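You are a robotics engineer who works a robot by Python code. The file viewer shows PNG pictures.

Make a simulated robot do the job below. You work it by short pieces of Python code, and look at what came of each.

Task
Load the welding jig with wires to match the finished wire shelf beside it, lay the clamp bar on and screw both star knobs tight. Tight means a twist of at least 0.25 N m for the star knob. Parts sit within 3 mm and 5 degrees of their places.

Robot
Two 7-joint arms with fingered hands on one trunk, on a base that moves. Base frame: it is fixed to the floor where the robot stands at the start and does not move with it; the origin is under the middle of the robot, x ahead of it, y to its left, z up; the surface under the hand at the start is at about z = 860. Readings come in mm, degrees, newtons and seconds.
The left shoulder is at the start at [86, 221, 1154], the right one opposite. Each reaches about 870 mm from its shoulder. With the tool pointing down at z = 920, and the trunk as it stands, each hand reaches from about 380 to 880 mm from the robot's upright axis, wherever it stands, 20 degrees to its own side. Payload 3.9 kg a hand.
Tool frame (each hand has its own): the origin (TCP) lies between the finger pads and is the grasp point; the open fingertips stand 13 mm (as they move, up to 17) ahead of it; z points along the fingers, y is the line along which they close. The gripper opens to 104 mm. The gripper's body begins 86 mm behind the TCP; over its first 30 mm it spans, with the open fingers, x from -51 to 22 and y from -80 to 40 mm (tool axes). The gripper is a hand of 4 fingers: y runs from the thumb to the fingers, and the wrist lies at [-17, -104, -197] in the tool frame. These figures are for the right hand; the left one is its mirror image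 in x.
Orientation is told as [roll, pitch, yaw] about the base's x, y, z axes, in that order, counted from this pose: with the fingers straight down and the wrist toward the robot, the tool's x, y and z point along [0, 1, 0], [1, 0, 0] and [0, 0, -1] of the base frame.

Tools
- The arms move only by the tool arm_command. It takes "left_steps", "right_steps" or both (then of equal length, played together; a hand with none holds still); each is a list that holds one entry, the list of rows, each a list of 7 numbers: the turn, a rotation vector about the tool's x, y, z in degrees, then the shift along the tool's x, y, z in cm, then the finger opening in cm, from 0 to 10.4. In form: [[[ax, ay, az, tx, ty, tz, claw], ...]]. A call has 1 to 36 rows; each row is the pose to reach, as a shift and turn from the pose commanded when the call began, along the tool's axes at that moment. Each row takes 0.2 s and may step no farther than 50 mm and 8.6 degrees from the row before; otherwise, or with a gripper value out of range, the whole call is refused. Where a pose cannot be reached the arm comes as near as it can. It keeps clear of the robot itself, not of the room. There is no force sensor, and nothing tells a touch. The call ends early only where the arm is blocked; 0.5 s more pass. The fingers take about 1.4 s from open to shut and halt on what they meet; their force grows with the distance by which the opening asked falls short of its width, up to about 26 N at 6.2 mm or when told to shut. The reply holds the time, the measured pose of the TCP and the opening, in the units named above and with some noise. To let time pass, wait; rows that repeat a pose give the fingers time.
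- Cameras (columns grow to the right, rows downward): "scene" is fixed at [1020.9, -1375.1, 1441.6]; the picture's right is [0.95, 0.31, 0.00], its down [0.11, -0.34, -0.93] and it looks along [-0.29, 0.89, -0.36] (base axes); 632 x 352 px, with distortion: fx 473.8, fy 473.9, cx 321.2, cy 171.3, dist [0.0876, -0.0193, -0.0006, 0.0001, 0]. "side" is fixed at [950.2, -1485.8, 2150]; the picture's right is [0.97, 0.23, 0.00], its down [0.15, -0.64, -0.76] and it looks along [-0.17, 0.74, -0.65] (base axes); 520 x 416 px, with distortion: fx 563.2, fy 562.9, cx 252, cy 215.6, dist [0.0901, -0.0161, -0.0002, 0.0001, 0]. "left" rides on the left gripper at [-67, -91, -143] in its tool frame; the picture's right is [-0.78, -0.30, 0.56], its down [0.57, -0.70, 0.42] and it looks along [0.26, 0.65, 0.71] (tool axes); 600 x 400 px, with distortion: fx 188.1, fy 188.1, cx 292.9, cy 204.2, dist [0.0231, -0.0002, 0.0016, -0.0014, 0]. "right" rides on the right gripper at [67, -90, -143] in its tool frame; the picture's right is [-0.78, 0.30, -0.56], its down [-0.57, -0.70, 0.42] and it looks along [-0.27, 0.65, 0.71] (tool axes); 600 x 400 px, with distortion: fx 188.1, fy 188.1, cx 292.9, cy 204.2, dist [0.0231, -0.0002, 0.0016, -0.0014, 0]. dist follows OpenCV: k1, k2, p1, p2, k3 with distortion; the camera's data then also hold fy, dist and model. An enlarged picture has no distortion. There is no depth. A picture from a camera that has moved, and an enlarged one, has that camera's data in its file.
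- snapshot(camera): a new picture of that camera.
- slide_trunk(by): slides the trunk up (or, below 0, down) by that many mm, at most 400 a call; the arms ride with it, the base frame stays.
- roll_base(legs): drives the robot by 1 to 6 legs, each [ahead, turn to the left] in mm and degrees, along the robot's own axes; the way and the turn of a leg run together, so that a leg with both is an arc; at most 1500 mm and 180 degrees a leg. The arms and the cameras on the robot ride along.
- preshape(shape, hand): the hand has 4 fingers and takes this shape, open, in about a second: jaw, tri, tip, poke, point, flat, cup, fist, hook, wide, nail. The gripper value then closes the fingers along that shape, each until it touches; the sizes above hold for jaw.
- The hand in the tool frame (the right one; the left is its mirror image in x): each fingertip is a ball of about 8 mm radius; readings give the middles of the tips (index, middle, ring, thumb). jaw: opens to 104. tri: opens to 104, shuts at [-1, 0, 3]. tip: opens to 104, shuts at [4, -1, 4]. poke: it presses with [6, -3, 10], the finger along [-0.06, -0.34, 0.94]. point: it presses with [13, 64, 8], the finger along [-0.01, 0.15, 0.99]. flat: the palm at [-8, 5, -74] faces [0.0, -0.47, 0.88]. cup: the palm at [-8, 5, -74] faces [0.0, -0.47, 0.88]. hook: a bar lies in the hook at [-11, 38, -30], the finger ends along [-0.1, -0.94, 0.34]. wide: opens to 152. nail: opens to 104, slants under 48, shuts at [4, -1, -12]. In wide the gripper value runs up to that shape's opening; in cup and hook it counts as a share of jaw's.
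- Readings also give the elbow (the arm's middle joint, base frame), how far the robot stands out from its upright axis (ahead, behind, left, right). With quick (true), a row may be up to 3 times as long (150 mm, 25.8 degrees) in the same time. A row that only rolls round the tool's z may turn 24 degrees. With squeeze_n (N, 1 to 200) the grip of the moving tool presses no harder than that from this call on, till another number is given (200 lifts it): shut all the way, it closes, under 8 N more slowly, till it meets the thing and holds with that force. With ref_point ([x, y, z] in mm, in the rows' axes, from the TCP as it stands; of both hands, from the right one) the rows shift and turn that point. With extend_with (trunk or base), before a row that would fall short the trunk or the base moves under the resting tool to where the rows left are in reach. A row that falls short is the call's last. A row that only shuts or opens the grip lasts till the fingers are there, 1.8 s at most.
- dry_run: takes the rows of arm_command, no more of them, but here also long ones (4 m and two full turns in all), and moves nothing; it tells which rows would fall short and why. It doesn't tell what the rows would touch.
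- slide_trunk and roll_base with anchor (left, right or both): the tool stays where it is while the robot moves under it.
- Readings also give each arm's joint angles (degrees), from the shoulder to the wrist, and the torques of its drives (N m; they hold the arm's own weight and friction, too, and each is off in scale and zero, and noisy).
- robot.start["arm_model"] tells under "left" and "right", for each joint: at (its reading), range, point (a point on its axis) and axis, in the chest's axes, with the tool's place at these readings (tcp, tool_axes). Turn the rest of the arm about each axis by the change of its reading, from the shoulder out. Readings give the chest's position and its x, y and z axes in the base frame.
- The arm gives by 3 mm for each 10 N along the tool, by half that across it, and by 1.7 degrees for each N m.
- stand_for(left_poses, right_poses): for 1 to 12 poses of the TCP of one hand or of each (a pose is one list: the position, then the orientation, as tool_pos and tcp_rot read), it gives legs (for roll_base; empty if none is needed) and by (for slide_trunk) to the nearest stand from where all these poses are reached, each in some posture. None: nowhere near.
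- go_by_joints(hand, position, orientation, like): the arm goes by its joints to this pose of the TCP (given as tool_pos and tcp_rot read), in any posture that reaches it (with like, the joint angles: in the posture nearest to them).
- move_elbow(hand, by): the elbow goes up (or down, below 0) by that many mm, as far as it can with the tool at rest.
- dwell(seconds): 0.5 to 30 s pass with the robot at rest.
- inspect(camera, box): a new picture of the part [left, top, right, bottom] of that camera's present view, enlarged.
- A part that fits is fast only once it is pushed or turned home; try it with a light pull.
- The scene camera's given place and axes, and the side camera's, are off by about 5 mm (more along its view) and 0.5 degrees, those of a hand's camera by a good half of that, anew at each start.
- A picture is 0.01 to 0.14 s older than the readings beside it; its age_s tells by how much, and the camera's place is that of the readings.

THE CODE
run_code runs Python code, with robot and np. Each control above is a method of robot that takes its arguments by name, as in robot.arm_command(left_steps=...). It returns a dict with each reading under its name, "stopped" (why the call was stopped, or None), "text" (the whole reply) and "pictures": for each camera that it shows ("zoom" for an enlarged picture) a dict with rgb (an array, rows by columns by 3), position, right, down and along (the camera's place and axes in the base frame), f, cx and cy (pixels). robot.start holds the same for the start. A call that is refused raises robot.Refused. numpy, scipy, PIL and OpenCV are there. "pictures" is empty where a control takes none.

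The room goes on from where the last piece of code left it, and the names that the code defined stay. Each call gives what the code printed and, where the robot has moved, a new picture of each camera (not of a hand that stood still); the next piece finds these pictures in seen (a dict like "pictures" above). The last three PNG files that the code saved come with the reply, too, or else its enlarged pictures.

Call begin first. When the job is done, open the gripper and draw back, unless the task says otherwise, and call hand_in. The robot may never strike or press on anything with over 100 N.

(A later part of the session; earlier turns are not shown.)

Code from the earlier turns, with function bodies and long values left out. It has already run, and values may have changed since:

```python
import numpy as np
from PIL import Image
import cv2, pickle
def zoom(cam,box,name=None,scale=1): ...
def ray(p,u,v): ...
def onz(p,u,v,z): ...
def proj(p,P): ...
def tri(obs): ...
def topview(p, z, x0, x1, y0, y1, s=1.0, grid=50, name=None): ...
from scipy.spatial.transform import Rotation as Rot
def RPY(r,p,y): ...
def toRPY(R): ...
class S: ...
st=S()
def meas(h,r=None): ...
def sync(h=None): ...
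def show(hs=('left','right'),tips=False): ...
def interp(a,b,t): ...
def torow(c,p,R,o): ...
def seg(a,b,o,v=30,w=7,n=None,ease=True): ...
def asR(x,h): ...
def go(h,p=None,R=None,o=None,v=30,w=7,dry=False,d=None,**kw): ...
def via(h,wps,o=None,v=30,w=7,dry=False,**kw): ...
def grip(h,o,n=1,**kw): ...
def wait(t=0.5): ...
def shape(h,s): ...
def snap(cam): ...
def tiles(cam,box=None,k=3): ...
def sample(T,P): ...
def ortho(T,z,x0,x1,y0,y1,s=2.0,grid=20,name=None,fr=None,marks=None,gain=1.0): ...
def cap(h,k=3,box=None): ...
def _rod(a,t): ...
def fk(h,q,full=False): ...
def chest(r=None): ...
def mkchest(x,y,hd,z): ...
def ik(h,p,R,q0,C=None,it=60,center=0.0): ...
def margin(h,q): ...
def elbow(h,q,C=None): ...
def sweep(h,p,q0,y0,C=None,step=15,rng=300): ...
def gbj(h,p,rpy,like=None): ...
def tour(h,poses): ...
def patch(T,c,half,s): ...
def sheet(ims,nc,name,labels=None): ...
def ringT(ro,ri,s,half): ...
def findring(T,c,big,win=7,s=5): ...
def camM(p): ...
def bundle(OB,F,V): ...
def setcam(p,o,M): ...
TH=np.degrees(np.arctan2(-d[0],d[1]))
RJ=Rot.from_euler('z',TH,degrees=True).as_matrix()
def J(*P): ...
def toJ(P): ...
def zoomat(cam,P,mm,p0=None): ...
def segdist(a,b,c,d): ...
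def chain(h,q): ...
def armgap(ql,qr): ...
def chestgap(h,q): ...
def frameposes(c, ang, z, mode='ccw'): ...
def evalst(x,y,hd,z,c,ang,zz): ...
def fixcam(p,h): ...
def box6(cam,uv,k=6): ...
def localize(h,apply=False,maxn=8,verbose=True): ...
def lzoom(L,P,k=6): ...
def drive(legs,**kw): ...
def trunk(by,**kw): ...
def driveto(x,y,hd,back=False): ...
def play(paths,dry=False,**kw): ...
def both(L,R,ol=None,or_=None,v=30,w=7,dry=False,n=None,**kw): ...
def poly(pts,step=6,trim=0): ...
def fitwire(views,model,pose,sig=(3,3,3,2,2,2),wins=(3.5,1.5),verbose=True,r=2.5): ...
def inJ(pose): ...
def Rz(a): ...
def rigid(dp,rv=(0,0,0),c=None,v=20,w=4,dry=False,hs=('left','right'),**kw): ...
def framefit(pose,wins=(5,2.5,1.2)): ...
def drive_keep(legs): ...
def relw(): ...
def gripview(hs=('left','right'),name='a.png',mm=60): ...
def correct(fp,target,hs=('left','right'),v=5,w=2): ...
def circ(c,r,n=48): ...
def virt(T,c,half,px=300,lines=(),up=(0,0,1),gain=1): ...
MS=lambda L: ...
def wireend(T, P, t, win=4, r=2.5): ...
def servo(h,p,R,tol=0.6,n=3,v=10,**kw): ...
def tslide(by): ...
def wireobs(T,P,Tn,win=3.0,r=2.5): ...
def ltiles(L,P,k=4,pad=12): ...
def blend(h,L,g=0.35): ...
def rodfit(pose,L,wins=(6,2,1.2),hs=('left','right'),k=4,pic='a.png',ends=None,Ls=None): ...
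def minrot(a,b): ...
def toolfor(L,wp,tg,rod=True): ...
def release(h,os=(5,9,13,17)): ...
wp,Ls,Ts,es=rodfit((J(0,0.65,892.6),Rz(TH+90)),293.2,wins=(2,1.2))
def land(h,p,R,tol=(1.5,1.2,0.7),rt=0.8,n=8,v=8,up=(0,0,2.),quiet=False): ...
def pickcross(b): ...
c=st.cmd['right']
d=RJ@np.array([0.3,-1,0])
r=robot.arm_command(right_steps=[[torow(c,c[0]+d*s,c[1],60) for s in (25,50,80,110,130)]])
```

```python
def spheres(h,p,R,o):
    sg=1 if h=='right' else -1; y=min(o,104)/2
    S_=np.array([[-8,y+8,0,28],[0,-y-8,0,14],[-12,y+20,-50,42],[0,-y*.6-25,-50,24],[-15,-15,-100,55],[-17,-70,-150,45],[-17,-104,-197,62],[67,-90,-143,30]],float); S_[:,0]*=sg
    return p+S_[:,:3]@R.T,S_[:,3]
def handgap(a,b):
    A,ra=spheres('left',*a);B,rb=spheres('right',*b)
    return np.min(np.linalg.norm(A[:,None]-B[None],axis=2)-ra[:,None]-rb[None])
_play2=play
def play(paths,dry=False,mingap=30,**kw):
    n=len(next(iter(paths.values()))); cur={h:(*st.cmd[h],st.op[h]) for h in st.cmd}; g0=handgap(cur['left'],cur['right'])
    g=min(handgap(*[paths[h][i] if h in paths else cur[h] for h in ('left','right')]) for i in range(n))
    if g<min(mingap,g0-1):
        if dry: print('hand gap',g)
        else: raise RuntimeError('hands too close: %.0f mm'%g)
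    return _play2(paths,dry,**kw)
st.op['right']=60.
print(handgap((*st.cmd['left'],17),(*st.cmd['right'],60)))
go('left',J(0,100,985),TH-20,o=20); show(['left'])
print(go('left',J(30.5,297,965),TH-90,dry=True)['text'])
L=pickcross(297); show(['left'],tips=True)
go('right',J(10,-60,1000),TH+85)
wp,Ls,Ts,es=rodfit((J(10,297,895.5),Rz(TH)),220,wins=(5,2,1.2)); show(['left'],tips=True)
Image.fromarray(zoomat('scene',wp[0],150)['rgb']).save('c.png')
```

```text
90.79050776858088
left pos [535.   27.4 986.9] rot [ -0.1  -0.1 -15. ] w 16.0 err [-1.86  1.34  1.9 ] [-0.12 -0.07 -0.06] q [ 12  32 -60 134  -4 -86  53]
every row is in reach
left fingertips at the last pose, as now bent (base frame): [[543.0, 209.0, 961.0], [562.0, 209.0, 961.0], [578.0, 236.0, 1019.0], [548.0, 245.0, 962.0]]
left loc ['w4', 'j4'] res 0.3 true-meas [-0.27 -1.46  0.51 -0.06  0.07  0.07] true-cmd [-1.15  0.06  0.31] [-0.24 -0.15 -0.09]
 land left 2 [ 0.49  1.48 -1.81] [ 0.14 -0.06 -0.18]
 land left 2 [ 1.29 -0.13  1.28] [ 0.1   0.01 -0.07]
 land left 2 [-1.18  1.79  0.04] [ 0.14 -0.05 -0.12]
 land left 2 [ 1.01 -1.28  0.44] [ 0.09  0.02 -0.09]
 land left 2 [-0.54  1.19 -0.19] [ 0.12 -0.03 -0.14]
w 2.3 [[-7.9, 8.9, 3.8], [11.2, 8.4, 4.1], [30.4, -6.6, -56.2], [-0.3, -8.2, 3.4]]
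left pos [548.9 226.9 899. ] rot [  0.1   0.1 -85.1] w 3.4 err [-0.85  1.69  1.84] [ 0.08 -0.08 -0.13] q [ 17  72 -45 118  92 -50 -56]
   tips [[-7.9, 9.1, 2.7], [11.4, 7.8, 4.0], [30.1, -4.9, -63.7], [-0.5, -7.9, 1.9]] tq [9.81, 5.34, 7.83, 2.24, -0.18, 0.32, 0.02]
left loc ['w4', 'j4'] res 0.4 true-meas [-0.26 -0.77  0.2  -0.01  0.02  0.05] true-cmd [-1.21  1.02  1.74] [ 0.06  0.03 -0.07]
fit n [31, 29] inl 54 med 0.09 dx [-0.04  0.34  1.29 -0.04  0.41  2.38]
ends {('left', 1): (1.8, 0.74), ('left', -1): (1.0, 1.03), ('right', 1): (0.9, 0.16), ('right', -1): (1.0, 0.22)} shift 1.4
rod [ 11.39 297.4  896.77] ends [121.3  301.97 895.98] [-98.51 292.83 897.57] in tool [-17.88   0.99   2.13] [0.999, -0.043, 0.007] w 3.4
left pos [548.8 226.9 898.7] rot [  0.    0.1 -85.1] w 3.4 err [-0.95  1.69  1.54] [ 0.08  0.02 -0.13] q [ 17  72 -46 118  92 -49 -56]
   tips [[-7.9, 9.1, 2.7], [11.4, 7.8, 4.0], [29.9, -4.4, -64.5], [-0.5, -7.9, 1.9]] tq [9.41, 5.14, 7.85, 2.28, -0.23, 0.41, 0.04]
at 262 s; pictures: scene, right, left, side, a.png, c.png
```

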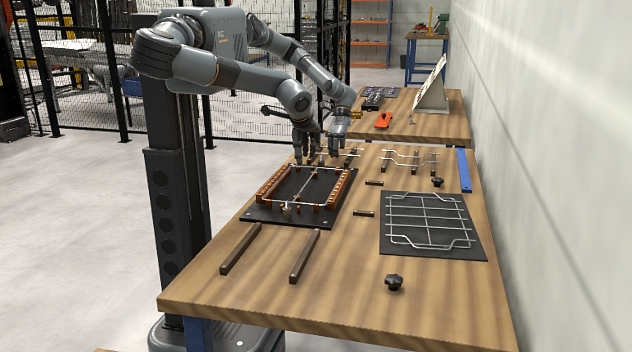

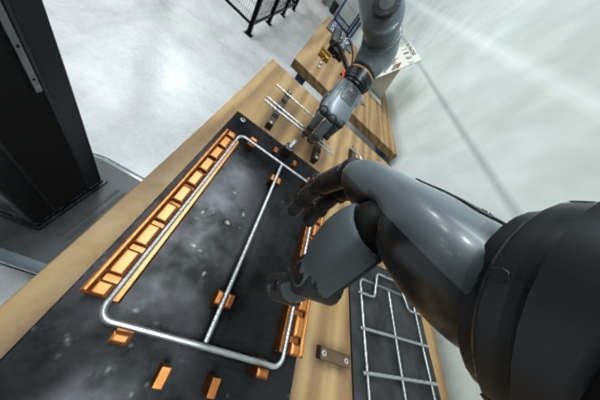

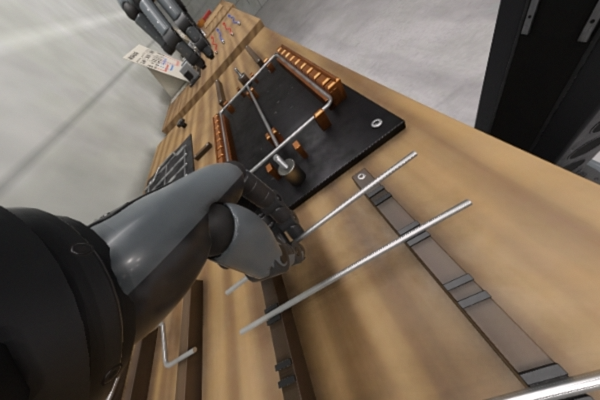

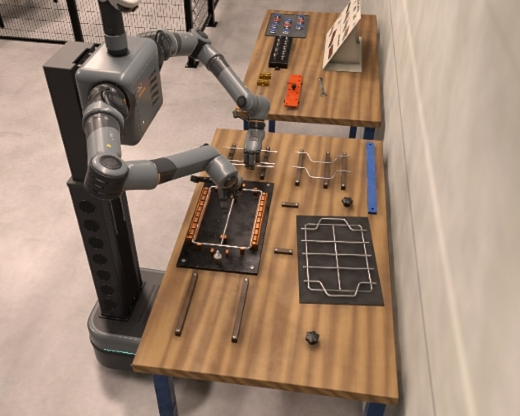

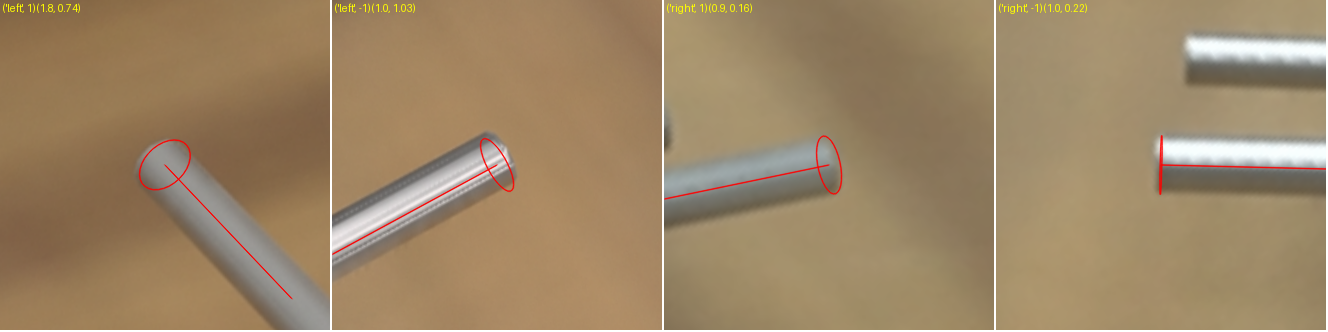

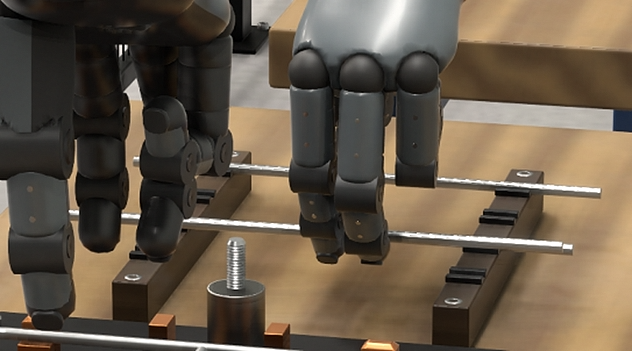

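```python
go('right',J(30,-300,1000),TH+90)
tg=(J(0,-60,912),Rz(TH)); tp,tR=toolfor(Ls[0],wp,tg)
go('left',d=[0,0,65],v=15); go('left',tp+[0,0,50],tR,v=25); go('left',tp,v=12)
wp,Ls,Ts,es=rodfit(tg,220,wins=(6,2,1.2)); show(['left'],tips=True)
ortho(Ts[0],897.5,-130,130,-100,-20,5,grid=10,fr=J,name='b.png')
```

```text
left loc ['j3', 's4', 'f3', 's3'] res 0.5 true-meas [ 0.59 -0.11 -0.32  0.03  0.06  0.13] true-cmd [ 1.23  0.01 -0.08] [ 0.04 -0.05  0.46]
fit n [32, 31] inl 57 med 0.09 dx [-0.03  0.52  0.63 -0.03  0.41 -0.91]
ends {('left', 1): (0.2, 0.79), ('left', -1): (-0.1, 1.49), ('right', 1): (-4.0, 0.1), ('right', -1): (-2.1, 1.63)} shift 0.05
rod [  0.06 -59.48 912.63] ends [110.05 -61.23 911.84] [-109.92  -57.74  913.41] in tool [-19.07   0.28   1.4 ] [1.0, -0.019, 0.015] w 2.0
left pos [ 569.7 -131.3  914.1] rot [  0.5   0.1 -87.1] w 2.0 err [ 0.94  0.22 -0.16] [ 0.01 -0.11  0.33] q [ 43  21 -69 100  54 -55 -12]
   tips [[-7.9, 9.1, 2.7], [10.6, 9.2, 3.4], [29.9, -4.4, -64.5], [-0.1, -7.6, 2.2]] tq [12.95, -1.89, 7.43, 3.76, -0.71, 0.92, 0.0]
at 272 s; pictures: scene, right, left, side, a.png, b.png
```

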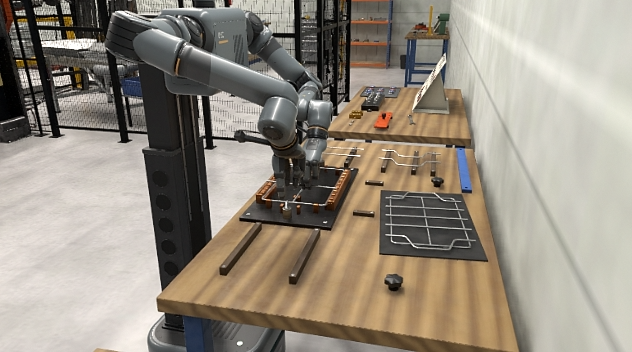

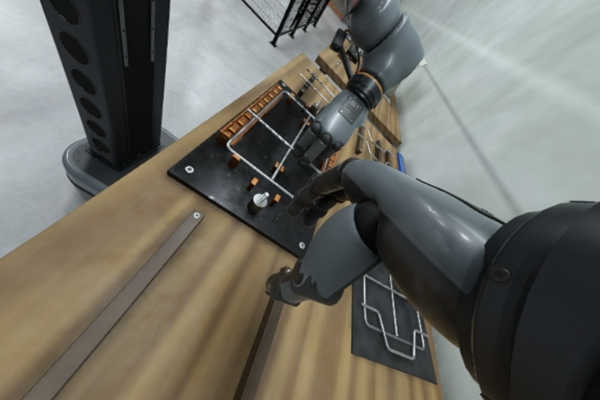

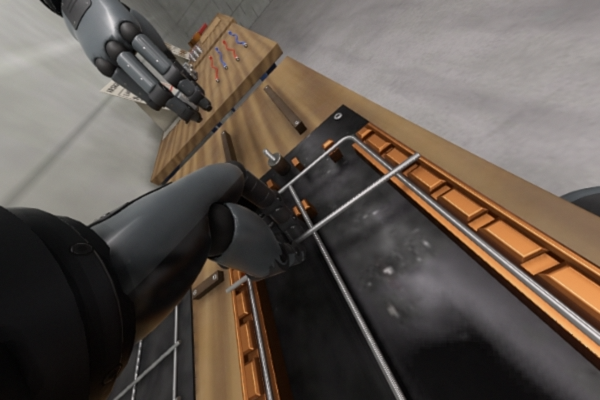

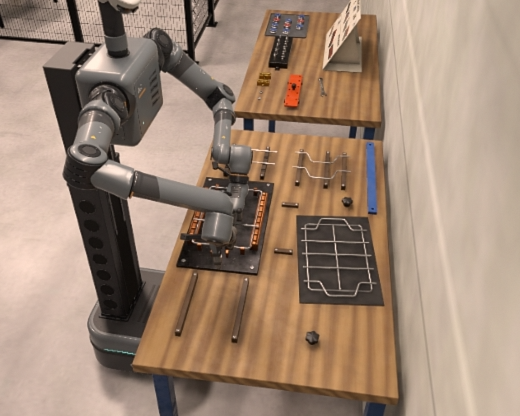

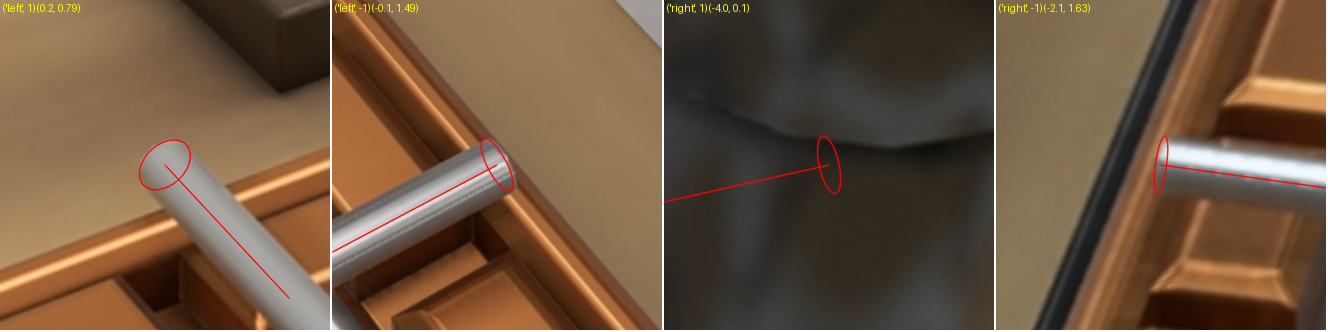

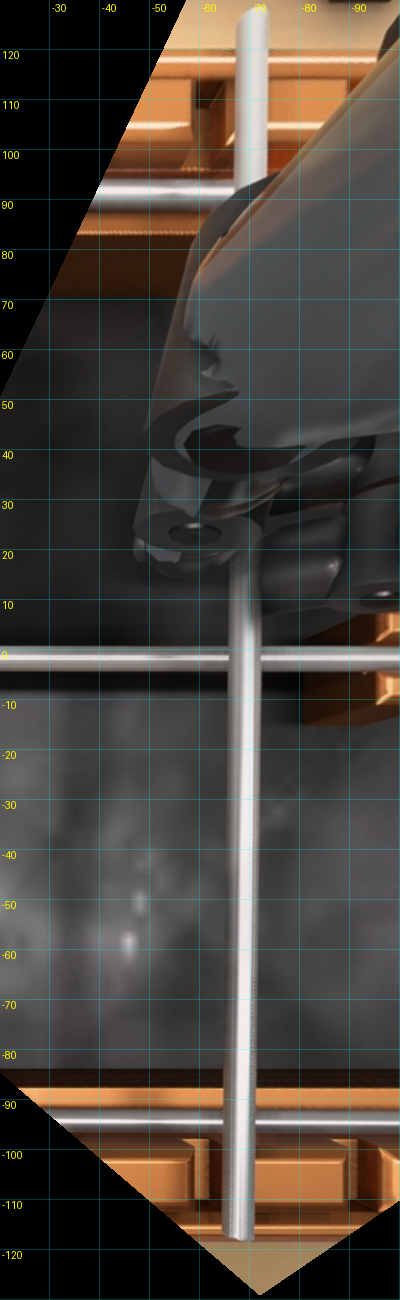

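```python
def step(tg,v=3,L_=220,g=0.4,wins=(3,1.2)):
    global wp,Ls,Ts,es
    blend('left',Ls[0],g); go('left',*toolfor(Ls[0],wp,tg),v=v,w=2)
    wp,Ls,Ts,es=rodfit(tg,L_,wins=wins)
step((J(0,-60,907),Rz(TH)))
step((J(0,-60,898.3),Rz(TH)),v=2.5); show(['left'],tips=True)
```

```text
left loc ['j3', 's4', 'f3', 's3'] res 0.5 true-meas [ 0.55 -0.45 -0.19  0.02  0.04  0.08] true-cmd [ 1.51 -0.93  0.03] [ 0.08 -0.   -0.26]
fit n [30, 30] inl 55 med 0.09 dx [ 0.   -0.02  0.52  0.   -0.05 -0.06]
ends {('left', 1): (0.7, 0.68), ('left', -1): (1.0, 2.53), ('right', 1): (-2.4, 0.08), ('right', -1): (-3.9, 1.51)} shift 0.85
rod [  0.85 -60.02 907.52] ends [110.85 -60.13 907.62] [-109.15  -59.9   907.42] in tool [-19.66  -0.65   0.91] [1.0, -0.023, 0.014] w 2.0
left loc ['j3', 's4', 'f3'] res 0.6 true-meas [ 1.17 -0.59 -0.36  0.04  0.03  0.12] true-cmd [0.76 0.4  0.56] [ 0.02 -0.06 -0.02]
fit n [32, 27] inl 55 med 0.04 dx [ 0.08 -0.91 -0.1   0.01 -0.16  0.1 ]
ends {('left', 1): (0.7, 1.16), ('left', -1): (0.6, 3.52), ('right', 1): (-0.5, 0.09), ('right', -1): (0.1, 1.16)} shift 0.6499999999999999
rod [  0.65 -60.91 898.2 ] ends [110.65 -60.72 898.51] [-109.35  -61.11  897.89] in tool [-19.79   0.6    1.54] [1.0, -0.025, 0.012] w 1.9
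left pos [ 570.2 -131.7  900.4] rot [  0.9   0.2 -86.4] w 1.9 err [-0.4   0.99  0.92] [-0.02 -0.1  -0.14] q [ 42  20 -70  98  52 -54 -12]
   tips [[-7.2, 9.1, 2.8], [10.1, 7.9, 3.9], [29.9, -4.4, -64.5], [-0.3, -9.8, 3.5]] tq [12.66, -1.64, 7.34, 4.07, -0.71, 0.92, 0.01]
at 276 s; pictures: scene, left, side, a.png
```

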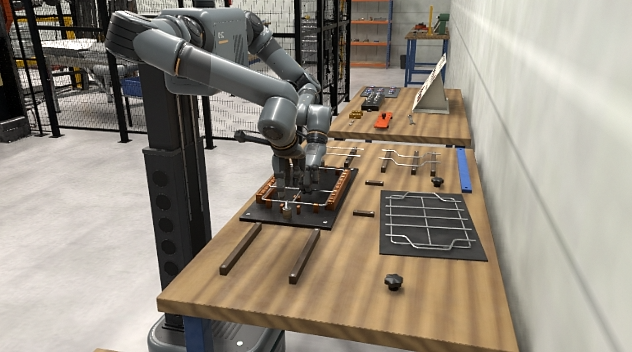

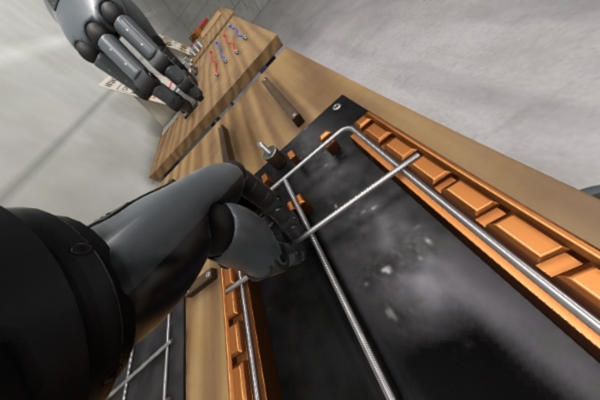

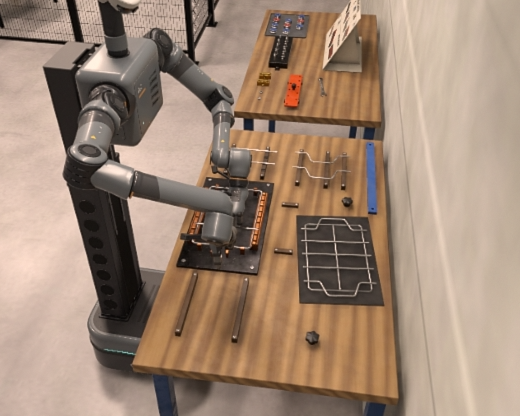

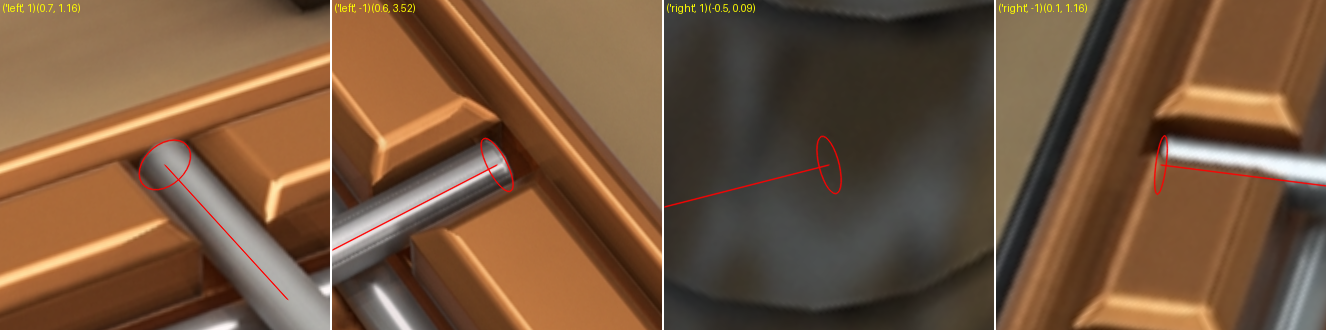

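```python
release('left'); go('left',d=[0,0,65],v=10)
wp,Ls,Ts,es=rodfit((J(0,-60,897.6),Rz(TH)),220,wins=(2,1.2),pic='b.png')
def fetchcross(bs,bt):
    global wp,Ls,Ts,es
    L=pickcross(bs)
    if st.last['left_gripper_width']<0.3: print('maybe empty'); return
    go('left',d=[0,0,65],v=15); go('left',J(19.5,bt,965),TH-91,v=25); go('left',J(19.5,bt,915),v=12)
    wp,Ls,Ts,es=rodfit((J(0,bt,913),Rz(TH)),220,wins=(7,2,1.2)); show(['left'],tips=True)
fetchcross(339,0)
```

```text
left loc ['j3', 'f3', 's3'] res 0.7 true-meas [ 2.05 -1.12 -0.31  0.01 -0.07  0.03] true-cmd [ 0.74  0.07 -0.09] [-0.01 -0.16 -0.11]
fit n [41, 34] inl 72 med 0.01 dx [ 0.07 -0.74  0.02  0.   -0.03  0.08]
ends {('left', 1): (1.1, 1.76), ('left', -1): (0.7, 3.64), ('right', 1): (-3.6, 0.1), ('right', -1): (0.0, 1.07)} shift 0.9
rod [  0.9  -60.75 897.62] ends [110.9  -60.6  897.68] [-109.1   -60.89  897.57] in tool [-20.6    0.36  66.43] [1.0, -0.026, 0.017] w 15.7
left loc ['w3', 'w4', 'j4'] res 0.5 true-meas [ 0.91 -1.21  0.13 -0.05  0.01  0.07] true-cmd [ 0.03 -1.03 -0.17] [-0.34 -0.12 -0.18]
 land left 3 [0.35 0.64 0.01] [ 0.01 -0.03  0.21]
w 1.3 [[-6.9, 9.1, 4.2], [10.9, 8.2, 3.9], [30.0, -7.2, -57.4], [-0.2, -8.2, 1.6]]
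left loc ['j3'] res 0.4 true-meas [ 0.27 -0.35  0.29 -0.09  0.03  0.06] true-cmd [-0.03  1.88 -2.61] [-0.2   0.22  0.11]
fit n [2, 3] inl 4 med 0.07 dx [ -0.28   5.21  -1.22  -0.     0.1  -10.91]
ends {('left', 1): (2.8, 0.07), ('left', -1): (-1.0, 1.62), ('right', 1): (1.0, 0.35), ('right', -1): (1.7, 1.54)} shift -1.0
rod [ -0.01   5.25 911.78] ends [108.   -15.57 911.58] [-108.02   26.07  911.99] in tool [-19.7   -3.07   0.67] [0.985, 0.174, -0.002] w 0.2
left pos [564.8 -69.5 912.1] rot [ -0.2  -0.1 -85.9] w 0.2 err [-0.29  2.33 -2.9 ] [-0.11  0.19  0.04] q [ 38  31 -66 108  56 -55 -15]
   tips [[-6.9, 6.5, 3.4], [11.4, 5.1, 3.6], [30.0, -6.3, -61.5], [0.5, -4.2, 1.2]] tq [12.26, -0.12, 7.33, 3.78, -0.66, 0.83, 0.04]
at 299 s; pictures: scene, left, side, b.png, a.png
```

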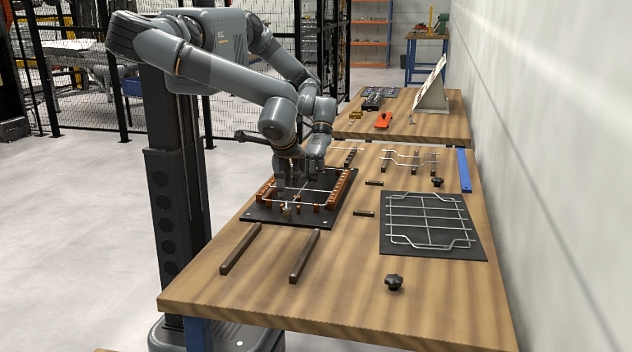

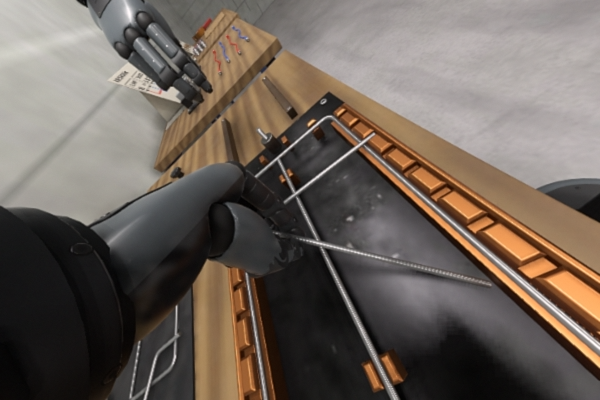

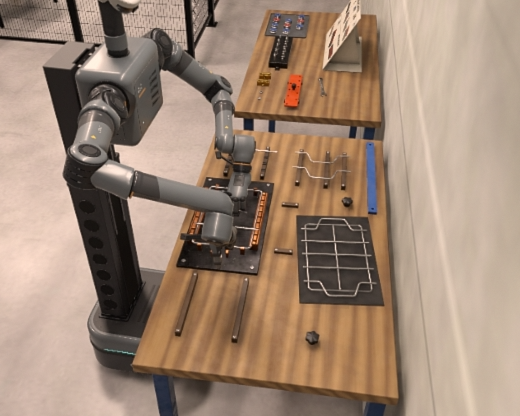

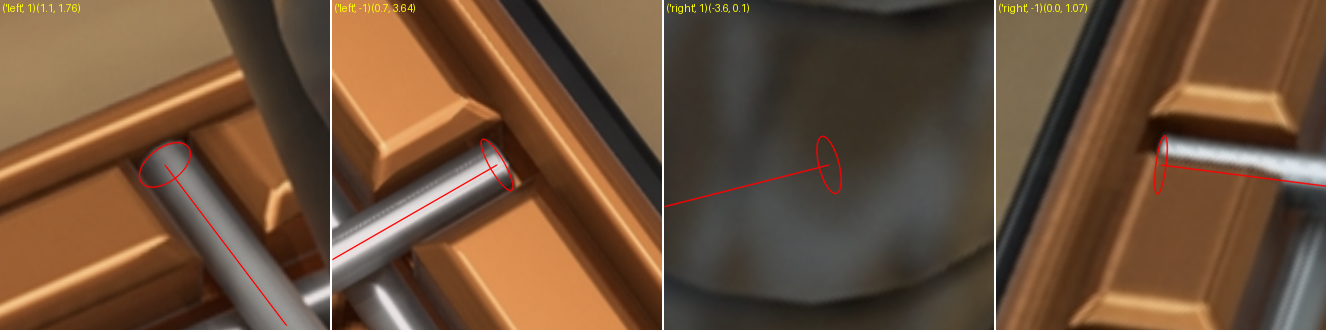

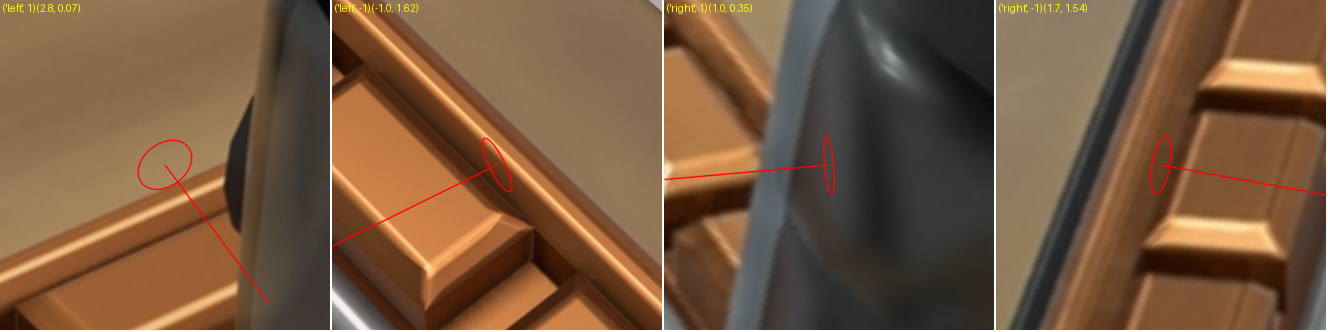

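```python
LL,LR=Ls
a=zoom('left',[180,150,540,390]); b=zoom('right',[200,60,380,180]); c=zoom('scene',[255,155,355,211]); d=zoom('side',[185,165,280,241])
ZA=setcam(a,LL['o'],LL['M']); ZB=setcam(b,LR['o'],LR['M'])
Image.fromarray(a['rgb']).resize((1200,800),Image.LANCZOS).save('a.png');Image.fromarray(b['rgb']).resize((1200,800),Image.LANCZOS).save('b.png')
sheet([cv2.resize(c['rgb'],(747,416)),cv2.resize(d['rgb'],(747,598))[90:506]],2,'c.png'); print(a['rgb'].shape,b['rgb'].shape)
```

```text
(396, 600, 3) (396, 600, 3)
at 299 s; pictures: a.png, b.png, c.png
```

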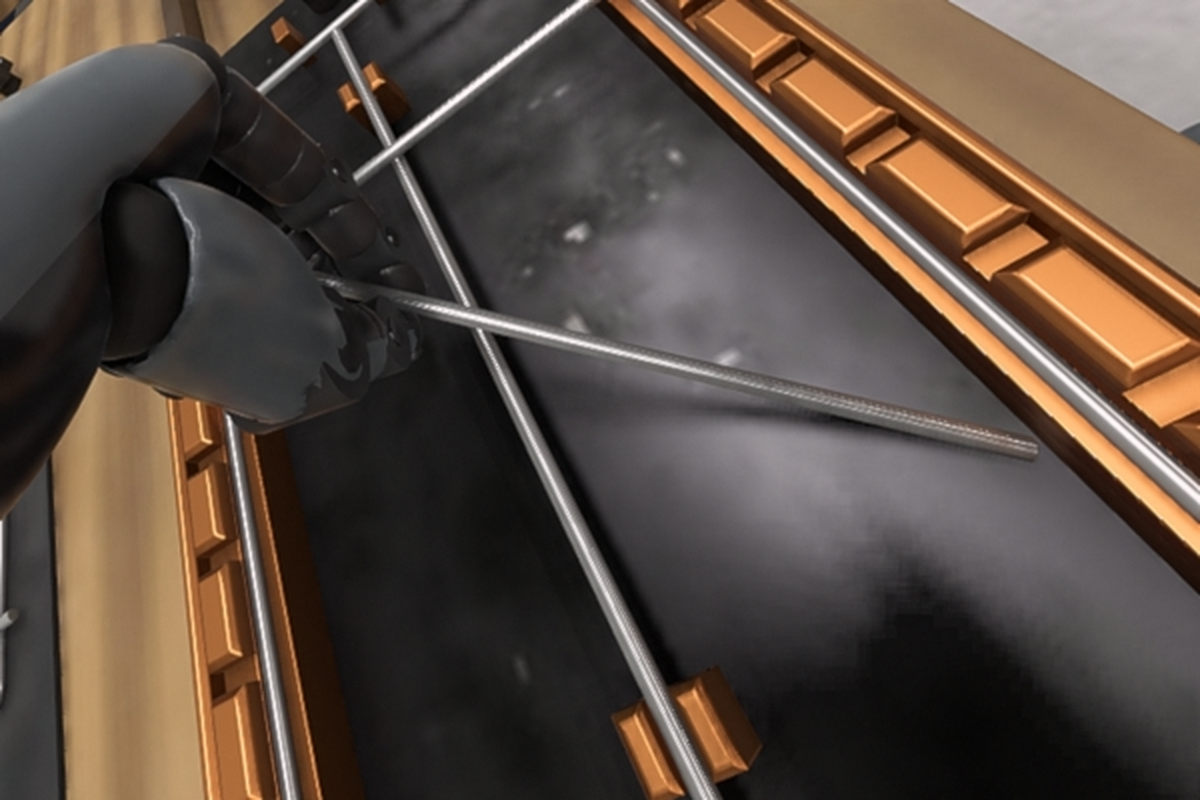

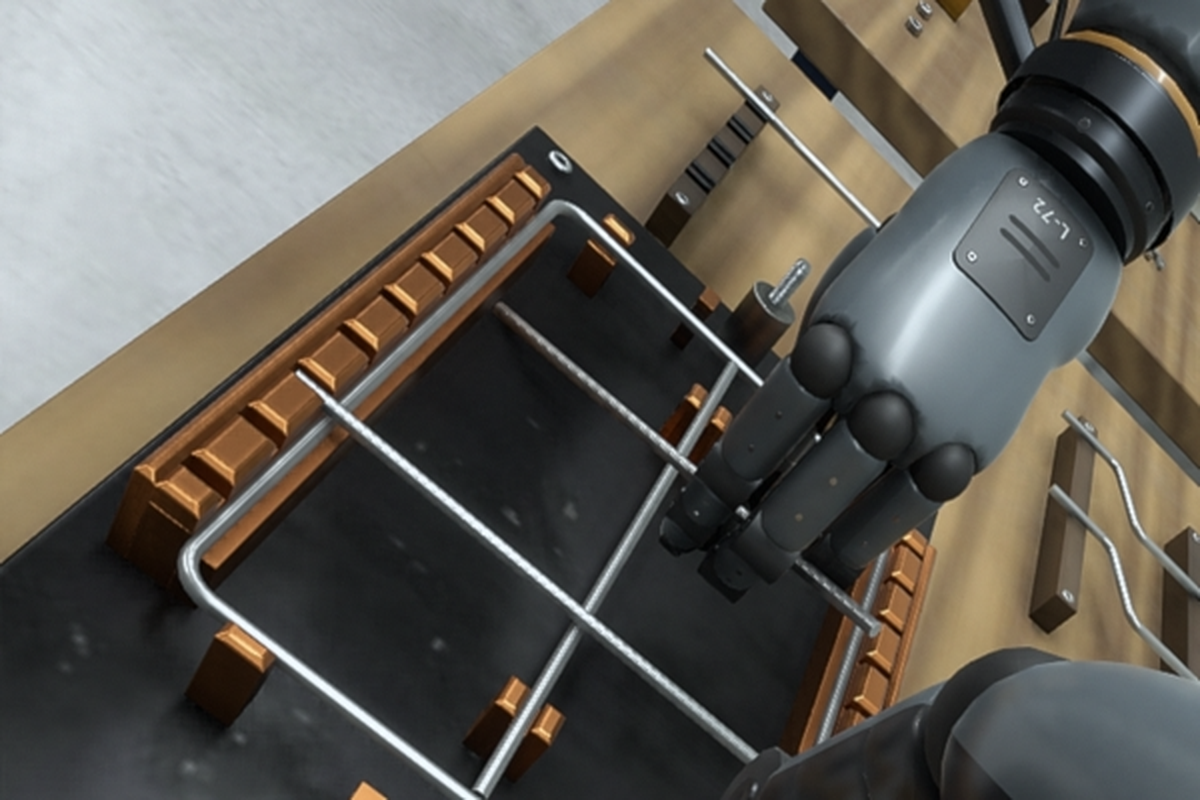

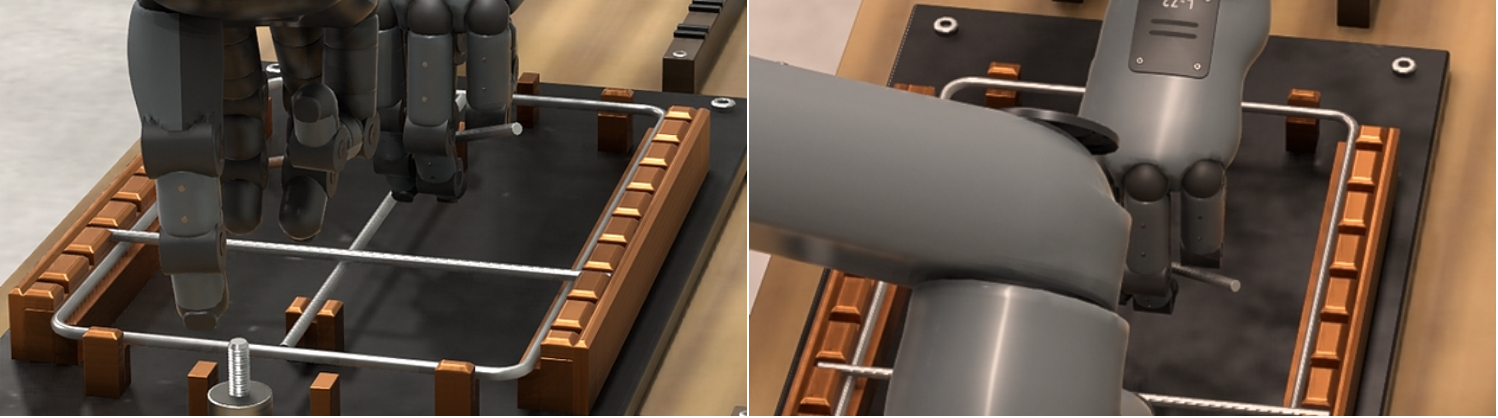

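```python
k=lambda u,v:(u/2,v*396/800)
E1,r1=tri([(ZA,*k(1037,450)),(ZB,*k(498,306))]); print(toJ(E1),r1)
o,d1=ray(ZA,*k(1037,450)); _,d2=ray(ZA,*k(330,282)); n=np.cross(d1,d2)
o2,d=ray(ZB,*k(875,630)); E2=o2+d*((o-o2)@n)/(d@n); print(toJ(E2),np.linalg.norm(E2-E1))
t=(E2-E1)/np.linalg.norm(E2-E1); Rw=minrot(np.array([1.,0,0]),t)
wp,Ls,Ts,es=rodfit(((E1+E2)/2,Rw),220,wins=(2,1.2),ends=[('left',-1),('right',1)]); show(['left'],tips=True)
tl=Ls[0]['tool']; c=tl[1].T@(wp[0]-tl[0]); tt=tl[1].T@wp[1][:,0]
for x in (-7,0,11,30): print(x,c+tt*(x-c[0])/tt[0])
```

```text
[-87.05  89.29 873.27] [0.0, 0.0]
[ 69.19 -46.02 952.74] 221.44468241602658
left loc ['j3'] res 0.4 true-meas [ 0.31 -0.37  0.3  -0.09  0.03  0.07] true-cmd [ 0.12  1.96 -2.6 ] [-0.2   0.22  0.11]
fit n [29, 34] inl 52 med 0.17 dx [-0.14 -0.13  0.11 -0.42 -0.03  0.9 ]
ends {('left', 1): (1.0, 0.27), ('left', -1): (-0.8, 0.53), ('right', 1): (0.8, 0.51), ('right', -1): (0.4, 0.37)} shift 0.0
rod [ -9.08  21.52 913.11] ends [ 69.58 -44.17 953.08] [-87.74  87.21 873.15] in tool [-29.17 -19.13  -0.65] [0.723, 0.587, -0.364] w 0.2
left pos [564.9 -69.5 912.2] rot [ -0.2  -0.1 -85.9] w 0.2 err [-0.19  2.33 -2.8 ] [-0.11  0.19  0.04] q [ 38  31 -66 108  56 -55 -15]
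   tips [[-6.4, 5.7, 2.7], [10.8, 3.9, 3.6], [29.9, -6.1, -62.5], [0.5, -4.2, 1.2]] tq [11.98, -0.54, 7.47, 3.8, -0.64, 0.79, 0.04]
-7 [ -7.    -1.11 -11.83]
0 [  0.     4.57 -15.36]
11 [ 11.    13.51 -20.91]
30 [ 30.    28.95 -30.49]
at 300 s; pictures: scene, side, a.png
```

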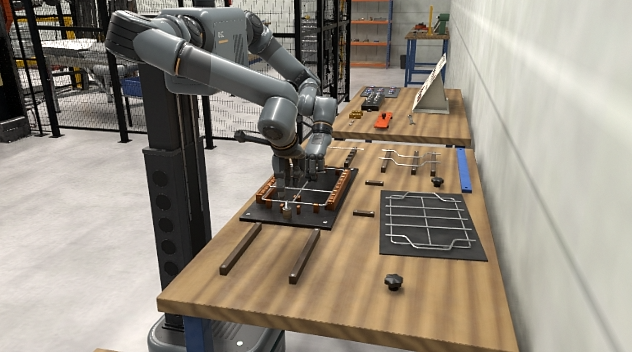

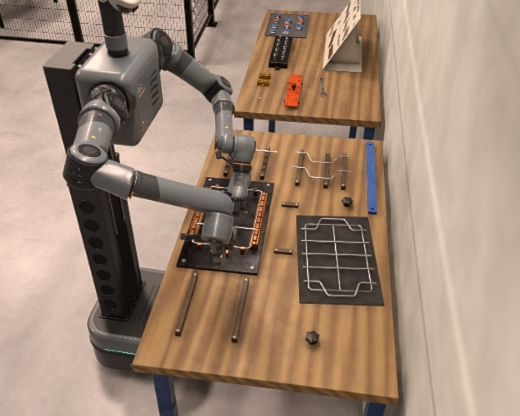

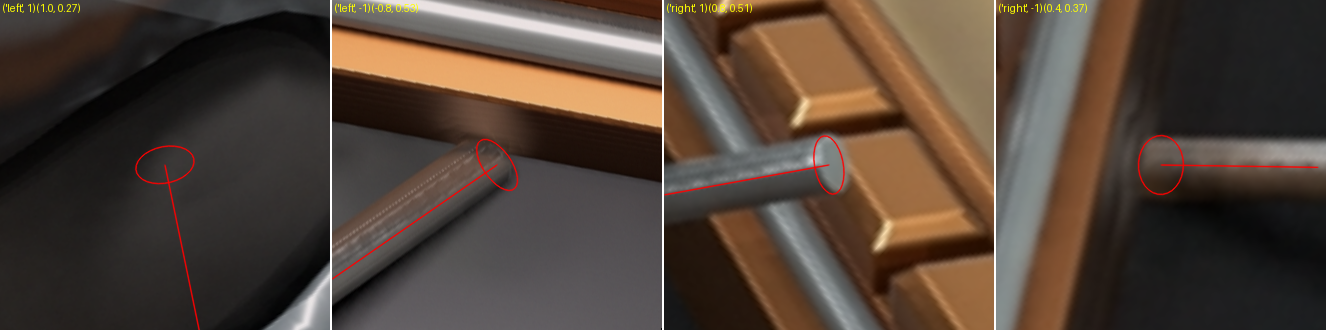

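```python
st.cmd['left']=interp(st.cmd['left'],Ls[0]['tool'],0.5)
N_=np.array([-87.7,87.2]); P=[]
for a in np.linspace(-38.4,0,15)[1:]:
    r_=136.7+(a+38.4)/38.4*4
    P.append((J(N_[0]+r_*np.cos(np.radians(a)),N_[1]+r_*np.sin(np.radians(a)),914),RPY(0,0,TH-90),0))
play({'left':P}); wait(0.5); show(['left'],tips=True)
def look2(bl=(180,110,540,350),br=(200,50,380,170)):
    global LL,LR,ZA,ZB
    LL=localize('left',maxn=5);LR=localize('right',maxn=5,verbose=False)
    a=zoom('left',list(bl)); b=zoom('right',list(br))
    ZA=setcam(a,LL['o'],LL['M']); ZB=setcam(b,LR['o'],LR['M'])
    Image.fromarray(a['rgb']).resize((1200,792),Image.LANCZOS).save('a.png');Image.fromarray(b['rgb']).resize((1200,792),Image.LANCZOS).save('b.png')
look2()
```

```text
left pos [590.8  18.3 914. ] rot [  0.2   0.  -84.8] w 0.2 err [0.02 0.32 0.  ] [ 0.02 -0.2   0.14] q [ 35  44 -61 112  66 -54 -25]
   tips [[-7.0, 4.4, 3.6], [11.0, 3.0, 3.7], [30.2, -5.3, -62.6], [0.1, -5.0, 1.5]] tq [12.8, 1.02, 7.92, 3.4, -0.56, 0.72, 0.04]
left loc ['s2', 's1'] res 0.2 true-meas [ 0.03 -0.53  0.04 -0.01 -0.   -0.04] true-cmd [ 0.15 -0.42  0.14] [ 0.02 -0.3   0.1 ]
at 305 s; pictures: scene, left, side, a.png, b.png
```

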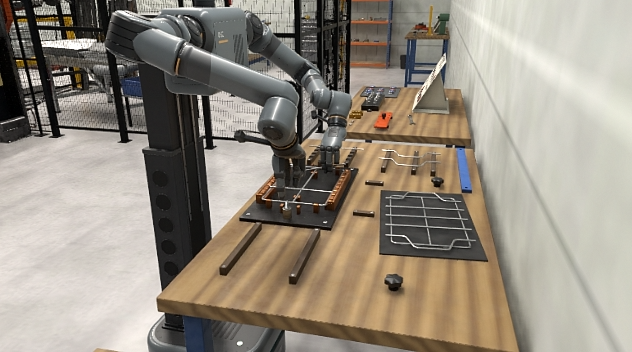

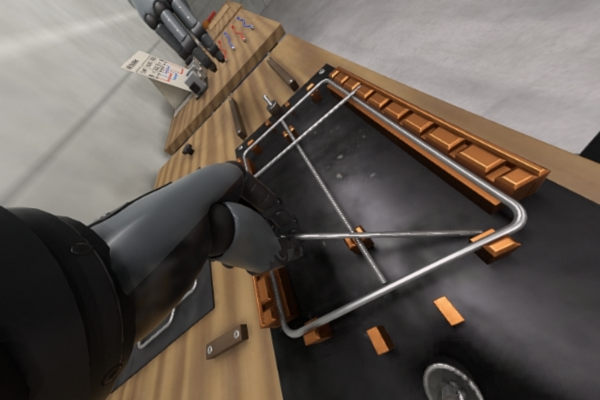

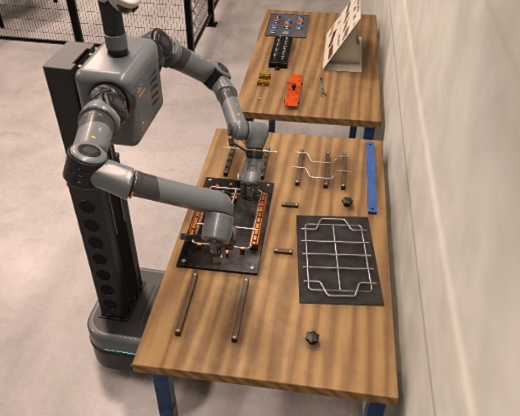

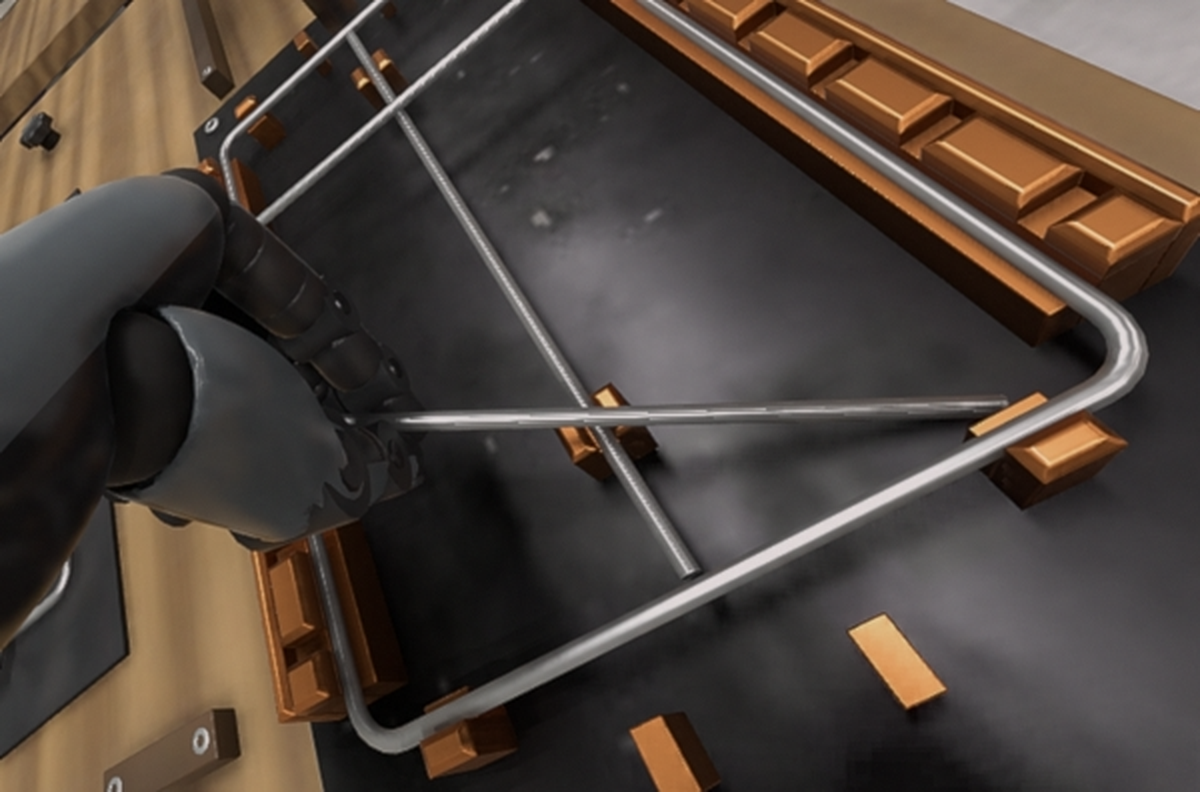

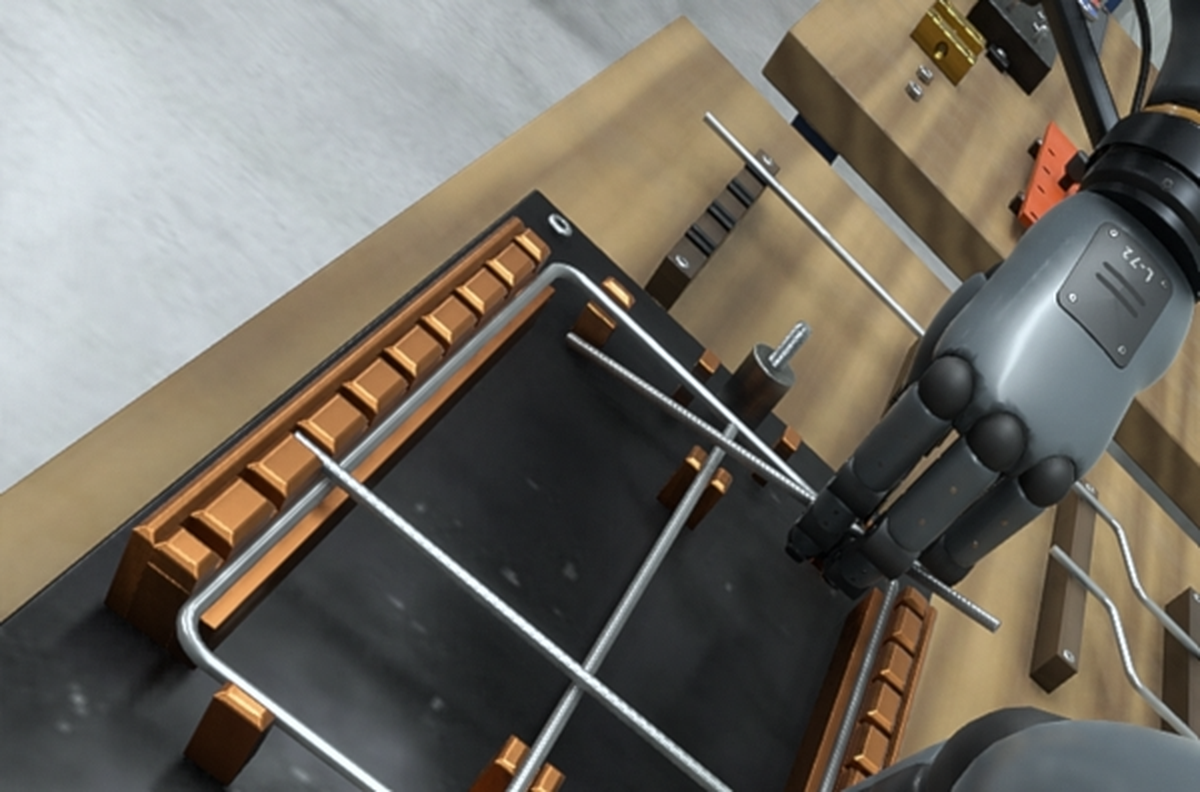

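```python
def rod2(l1,l2,r1,r2):
    k=lambda p:(p[0]/2,p[1]/2)
    E1,rr=tri([(ZA,*k(l1)),(ZB,*k(r1))])
    o,d1=ray(ZA,*k(l1)); _,d2=ray(ZA,*k(l2)); n=np.cross(d1,d2)
    o2,d=ray(ZB,*k(r2)); E2=o2+d*((o-o2)@n)/(d@n); t=(E2-E1)/np.linalg.norm(E2-E1); print(toJ(E1),rr,toJ(E2),np.linalg.norm(E2-E1))
    return (E1+110*t,minrot(np.array([1.,0,0]),t))
def intool(wp,tl):
    c=tl[1].T@(wp[0]-tl[0]); tt=tl[1].T@wp[1][:,0]
    print([ (c+tt*(x-c[0])/tt[0]).round(1).tolist() for x in (-7,0,11,30)])
wp=rod2((1005,404),(395,422),(570,338),(995,626))
wp,Ls,Ts,es=rodfit(wp,220,wins=(2,1.2),ends=[('left',-1),('right',1)],Ls=[LL,LR]); intool(wp,LL['tool'])
```

```text
[-75.22 143.12 875.33] [0.5, 0.5] [112.03  55.21 948.04] 219.26831749180008
fit n [24, 34] inl 51 med 0.08 dx [-0.08 -0.2   0.02  0.05 -0.04 -0.18]
ends {('left', 1): (1.9, 0.38), ('left', -1): (0.8, 1.19), ('right', 1): (-1.6, 0.5), ('right', -1): (-0.1, 1.73)} shift -0.4
rod [ 18.28  98.99 911.7 ] ends [112.05  54.56 948.21] [-75.49 143.42 875.18] in tool [-34.82 -12.28   2.26] [0.853, 0.406, -0.327] w 0.2
[[-7.0, 0.9, -8.4], [0.0, 4.3, -11.1], [11.0, 9.5, -15.3], [30.0, 18.5, -22.6]]
at 305 s; pictures: a.png
```

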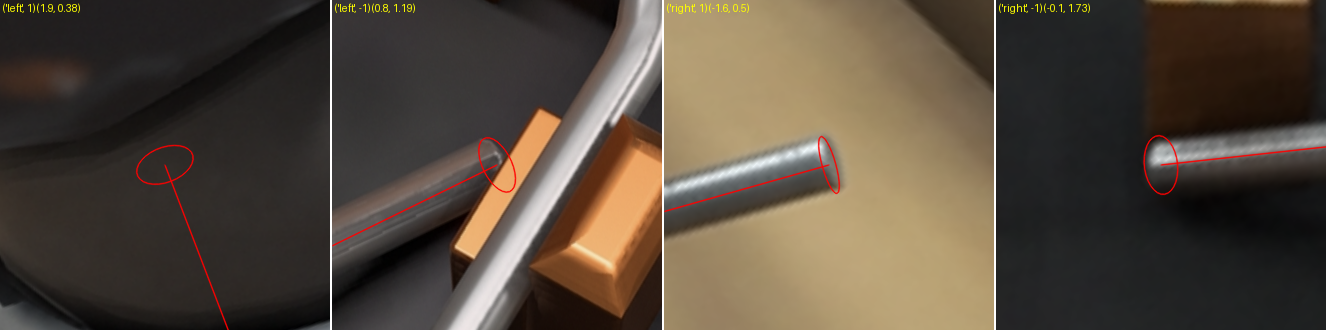

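```python
go('left',J(52,40,915),TH-90,v=6); go('left',J(60,0,914),v=6); wait(0.5)
go('left',J(61,0,903),v=2); wait(0.5); show(['left'],tips=True)
look2()
```

```text
left pos [607.4 -67.8 902.3] rot [  0.2   0.1 -84.8] w 0.2 err [ 0.97  0.37 -0.7 ] [ 0.12 -0.19  0.14] q [ 41  29 -65 100  60 -54 -20]
   tips [[-7.4, 5.5, 4.2], [11.0, 3.0, 4.3], [30.1, -6.3, -61.0], [0.2, -4.5, 2.8]] tq [13.49, 0.06, 7.69, 3.72, -0.62, 0.78, -0.02]
left loc ['j2'] res 0.9 true-meas [ 1.17 -0.28  0.82 -0.21 -0.07  0.11] true-cmd [2.13 0.09 0.12] [-0.08 -0.36  0.26]
at 313 s; pictures: scene, left, side, a.png, b.png
```

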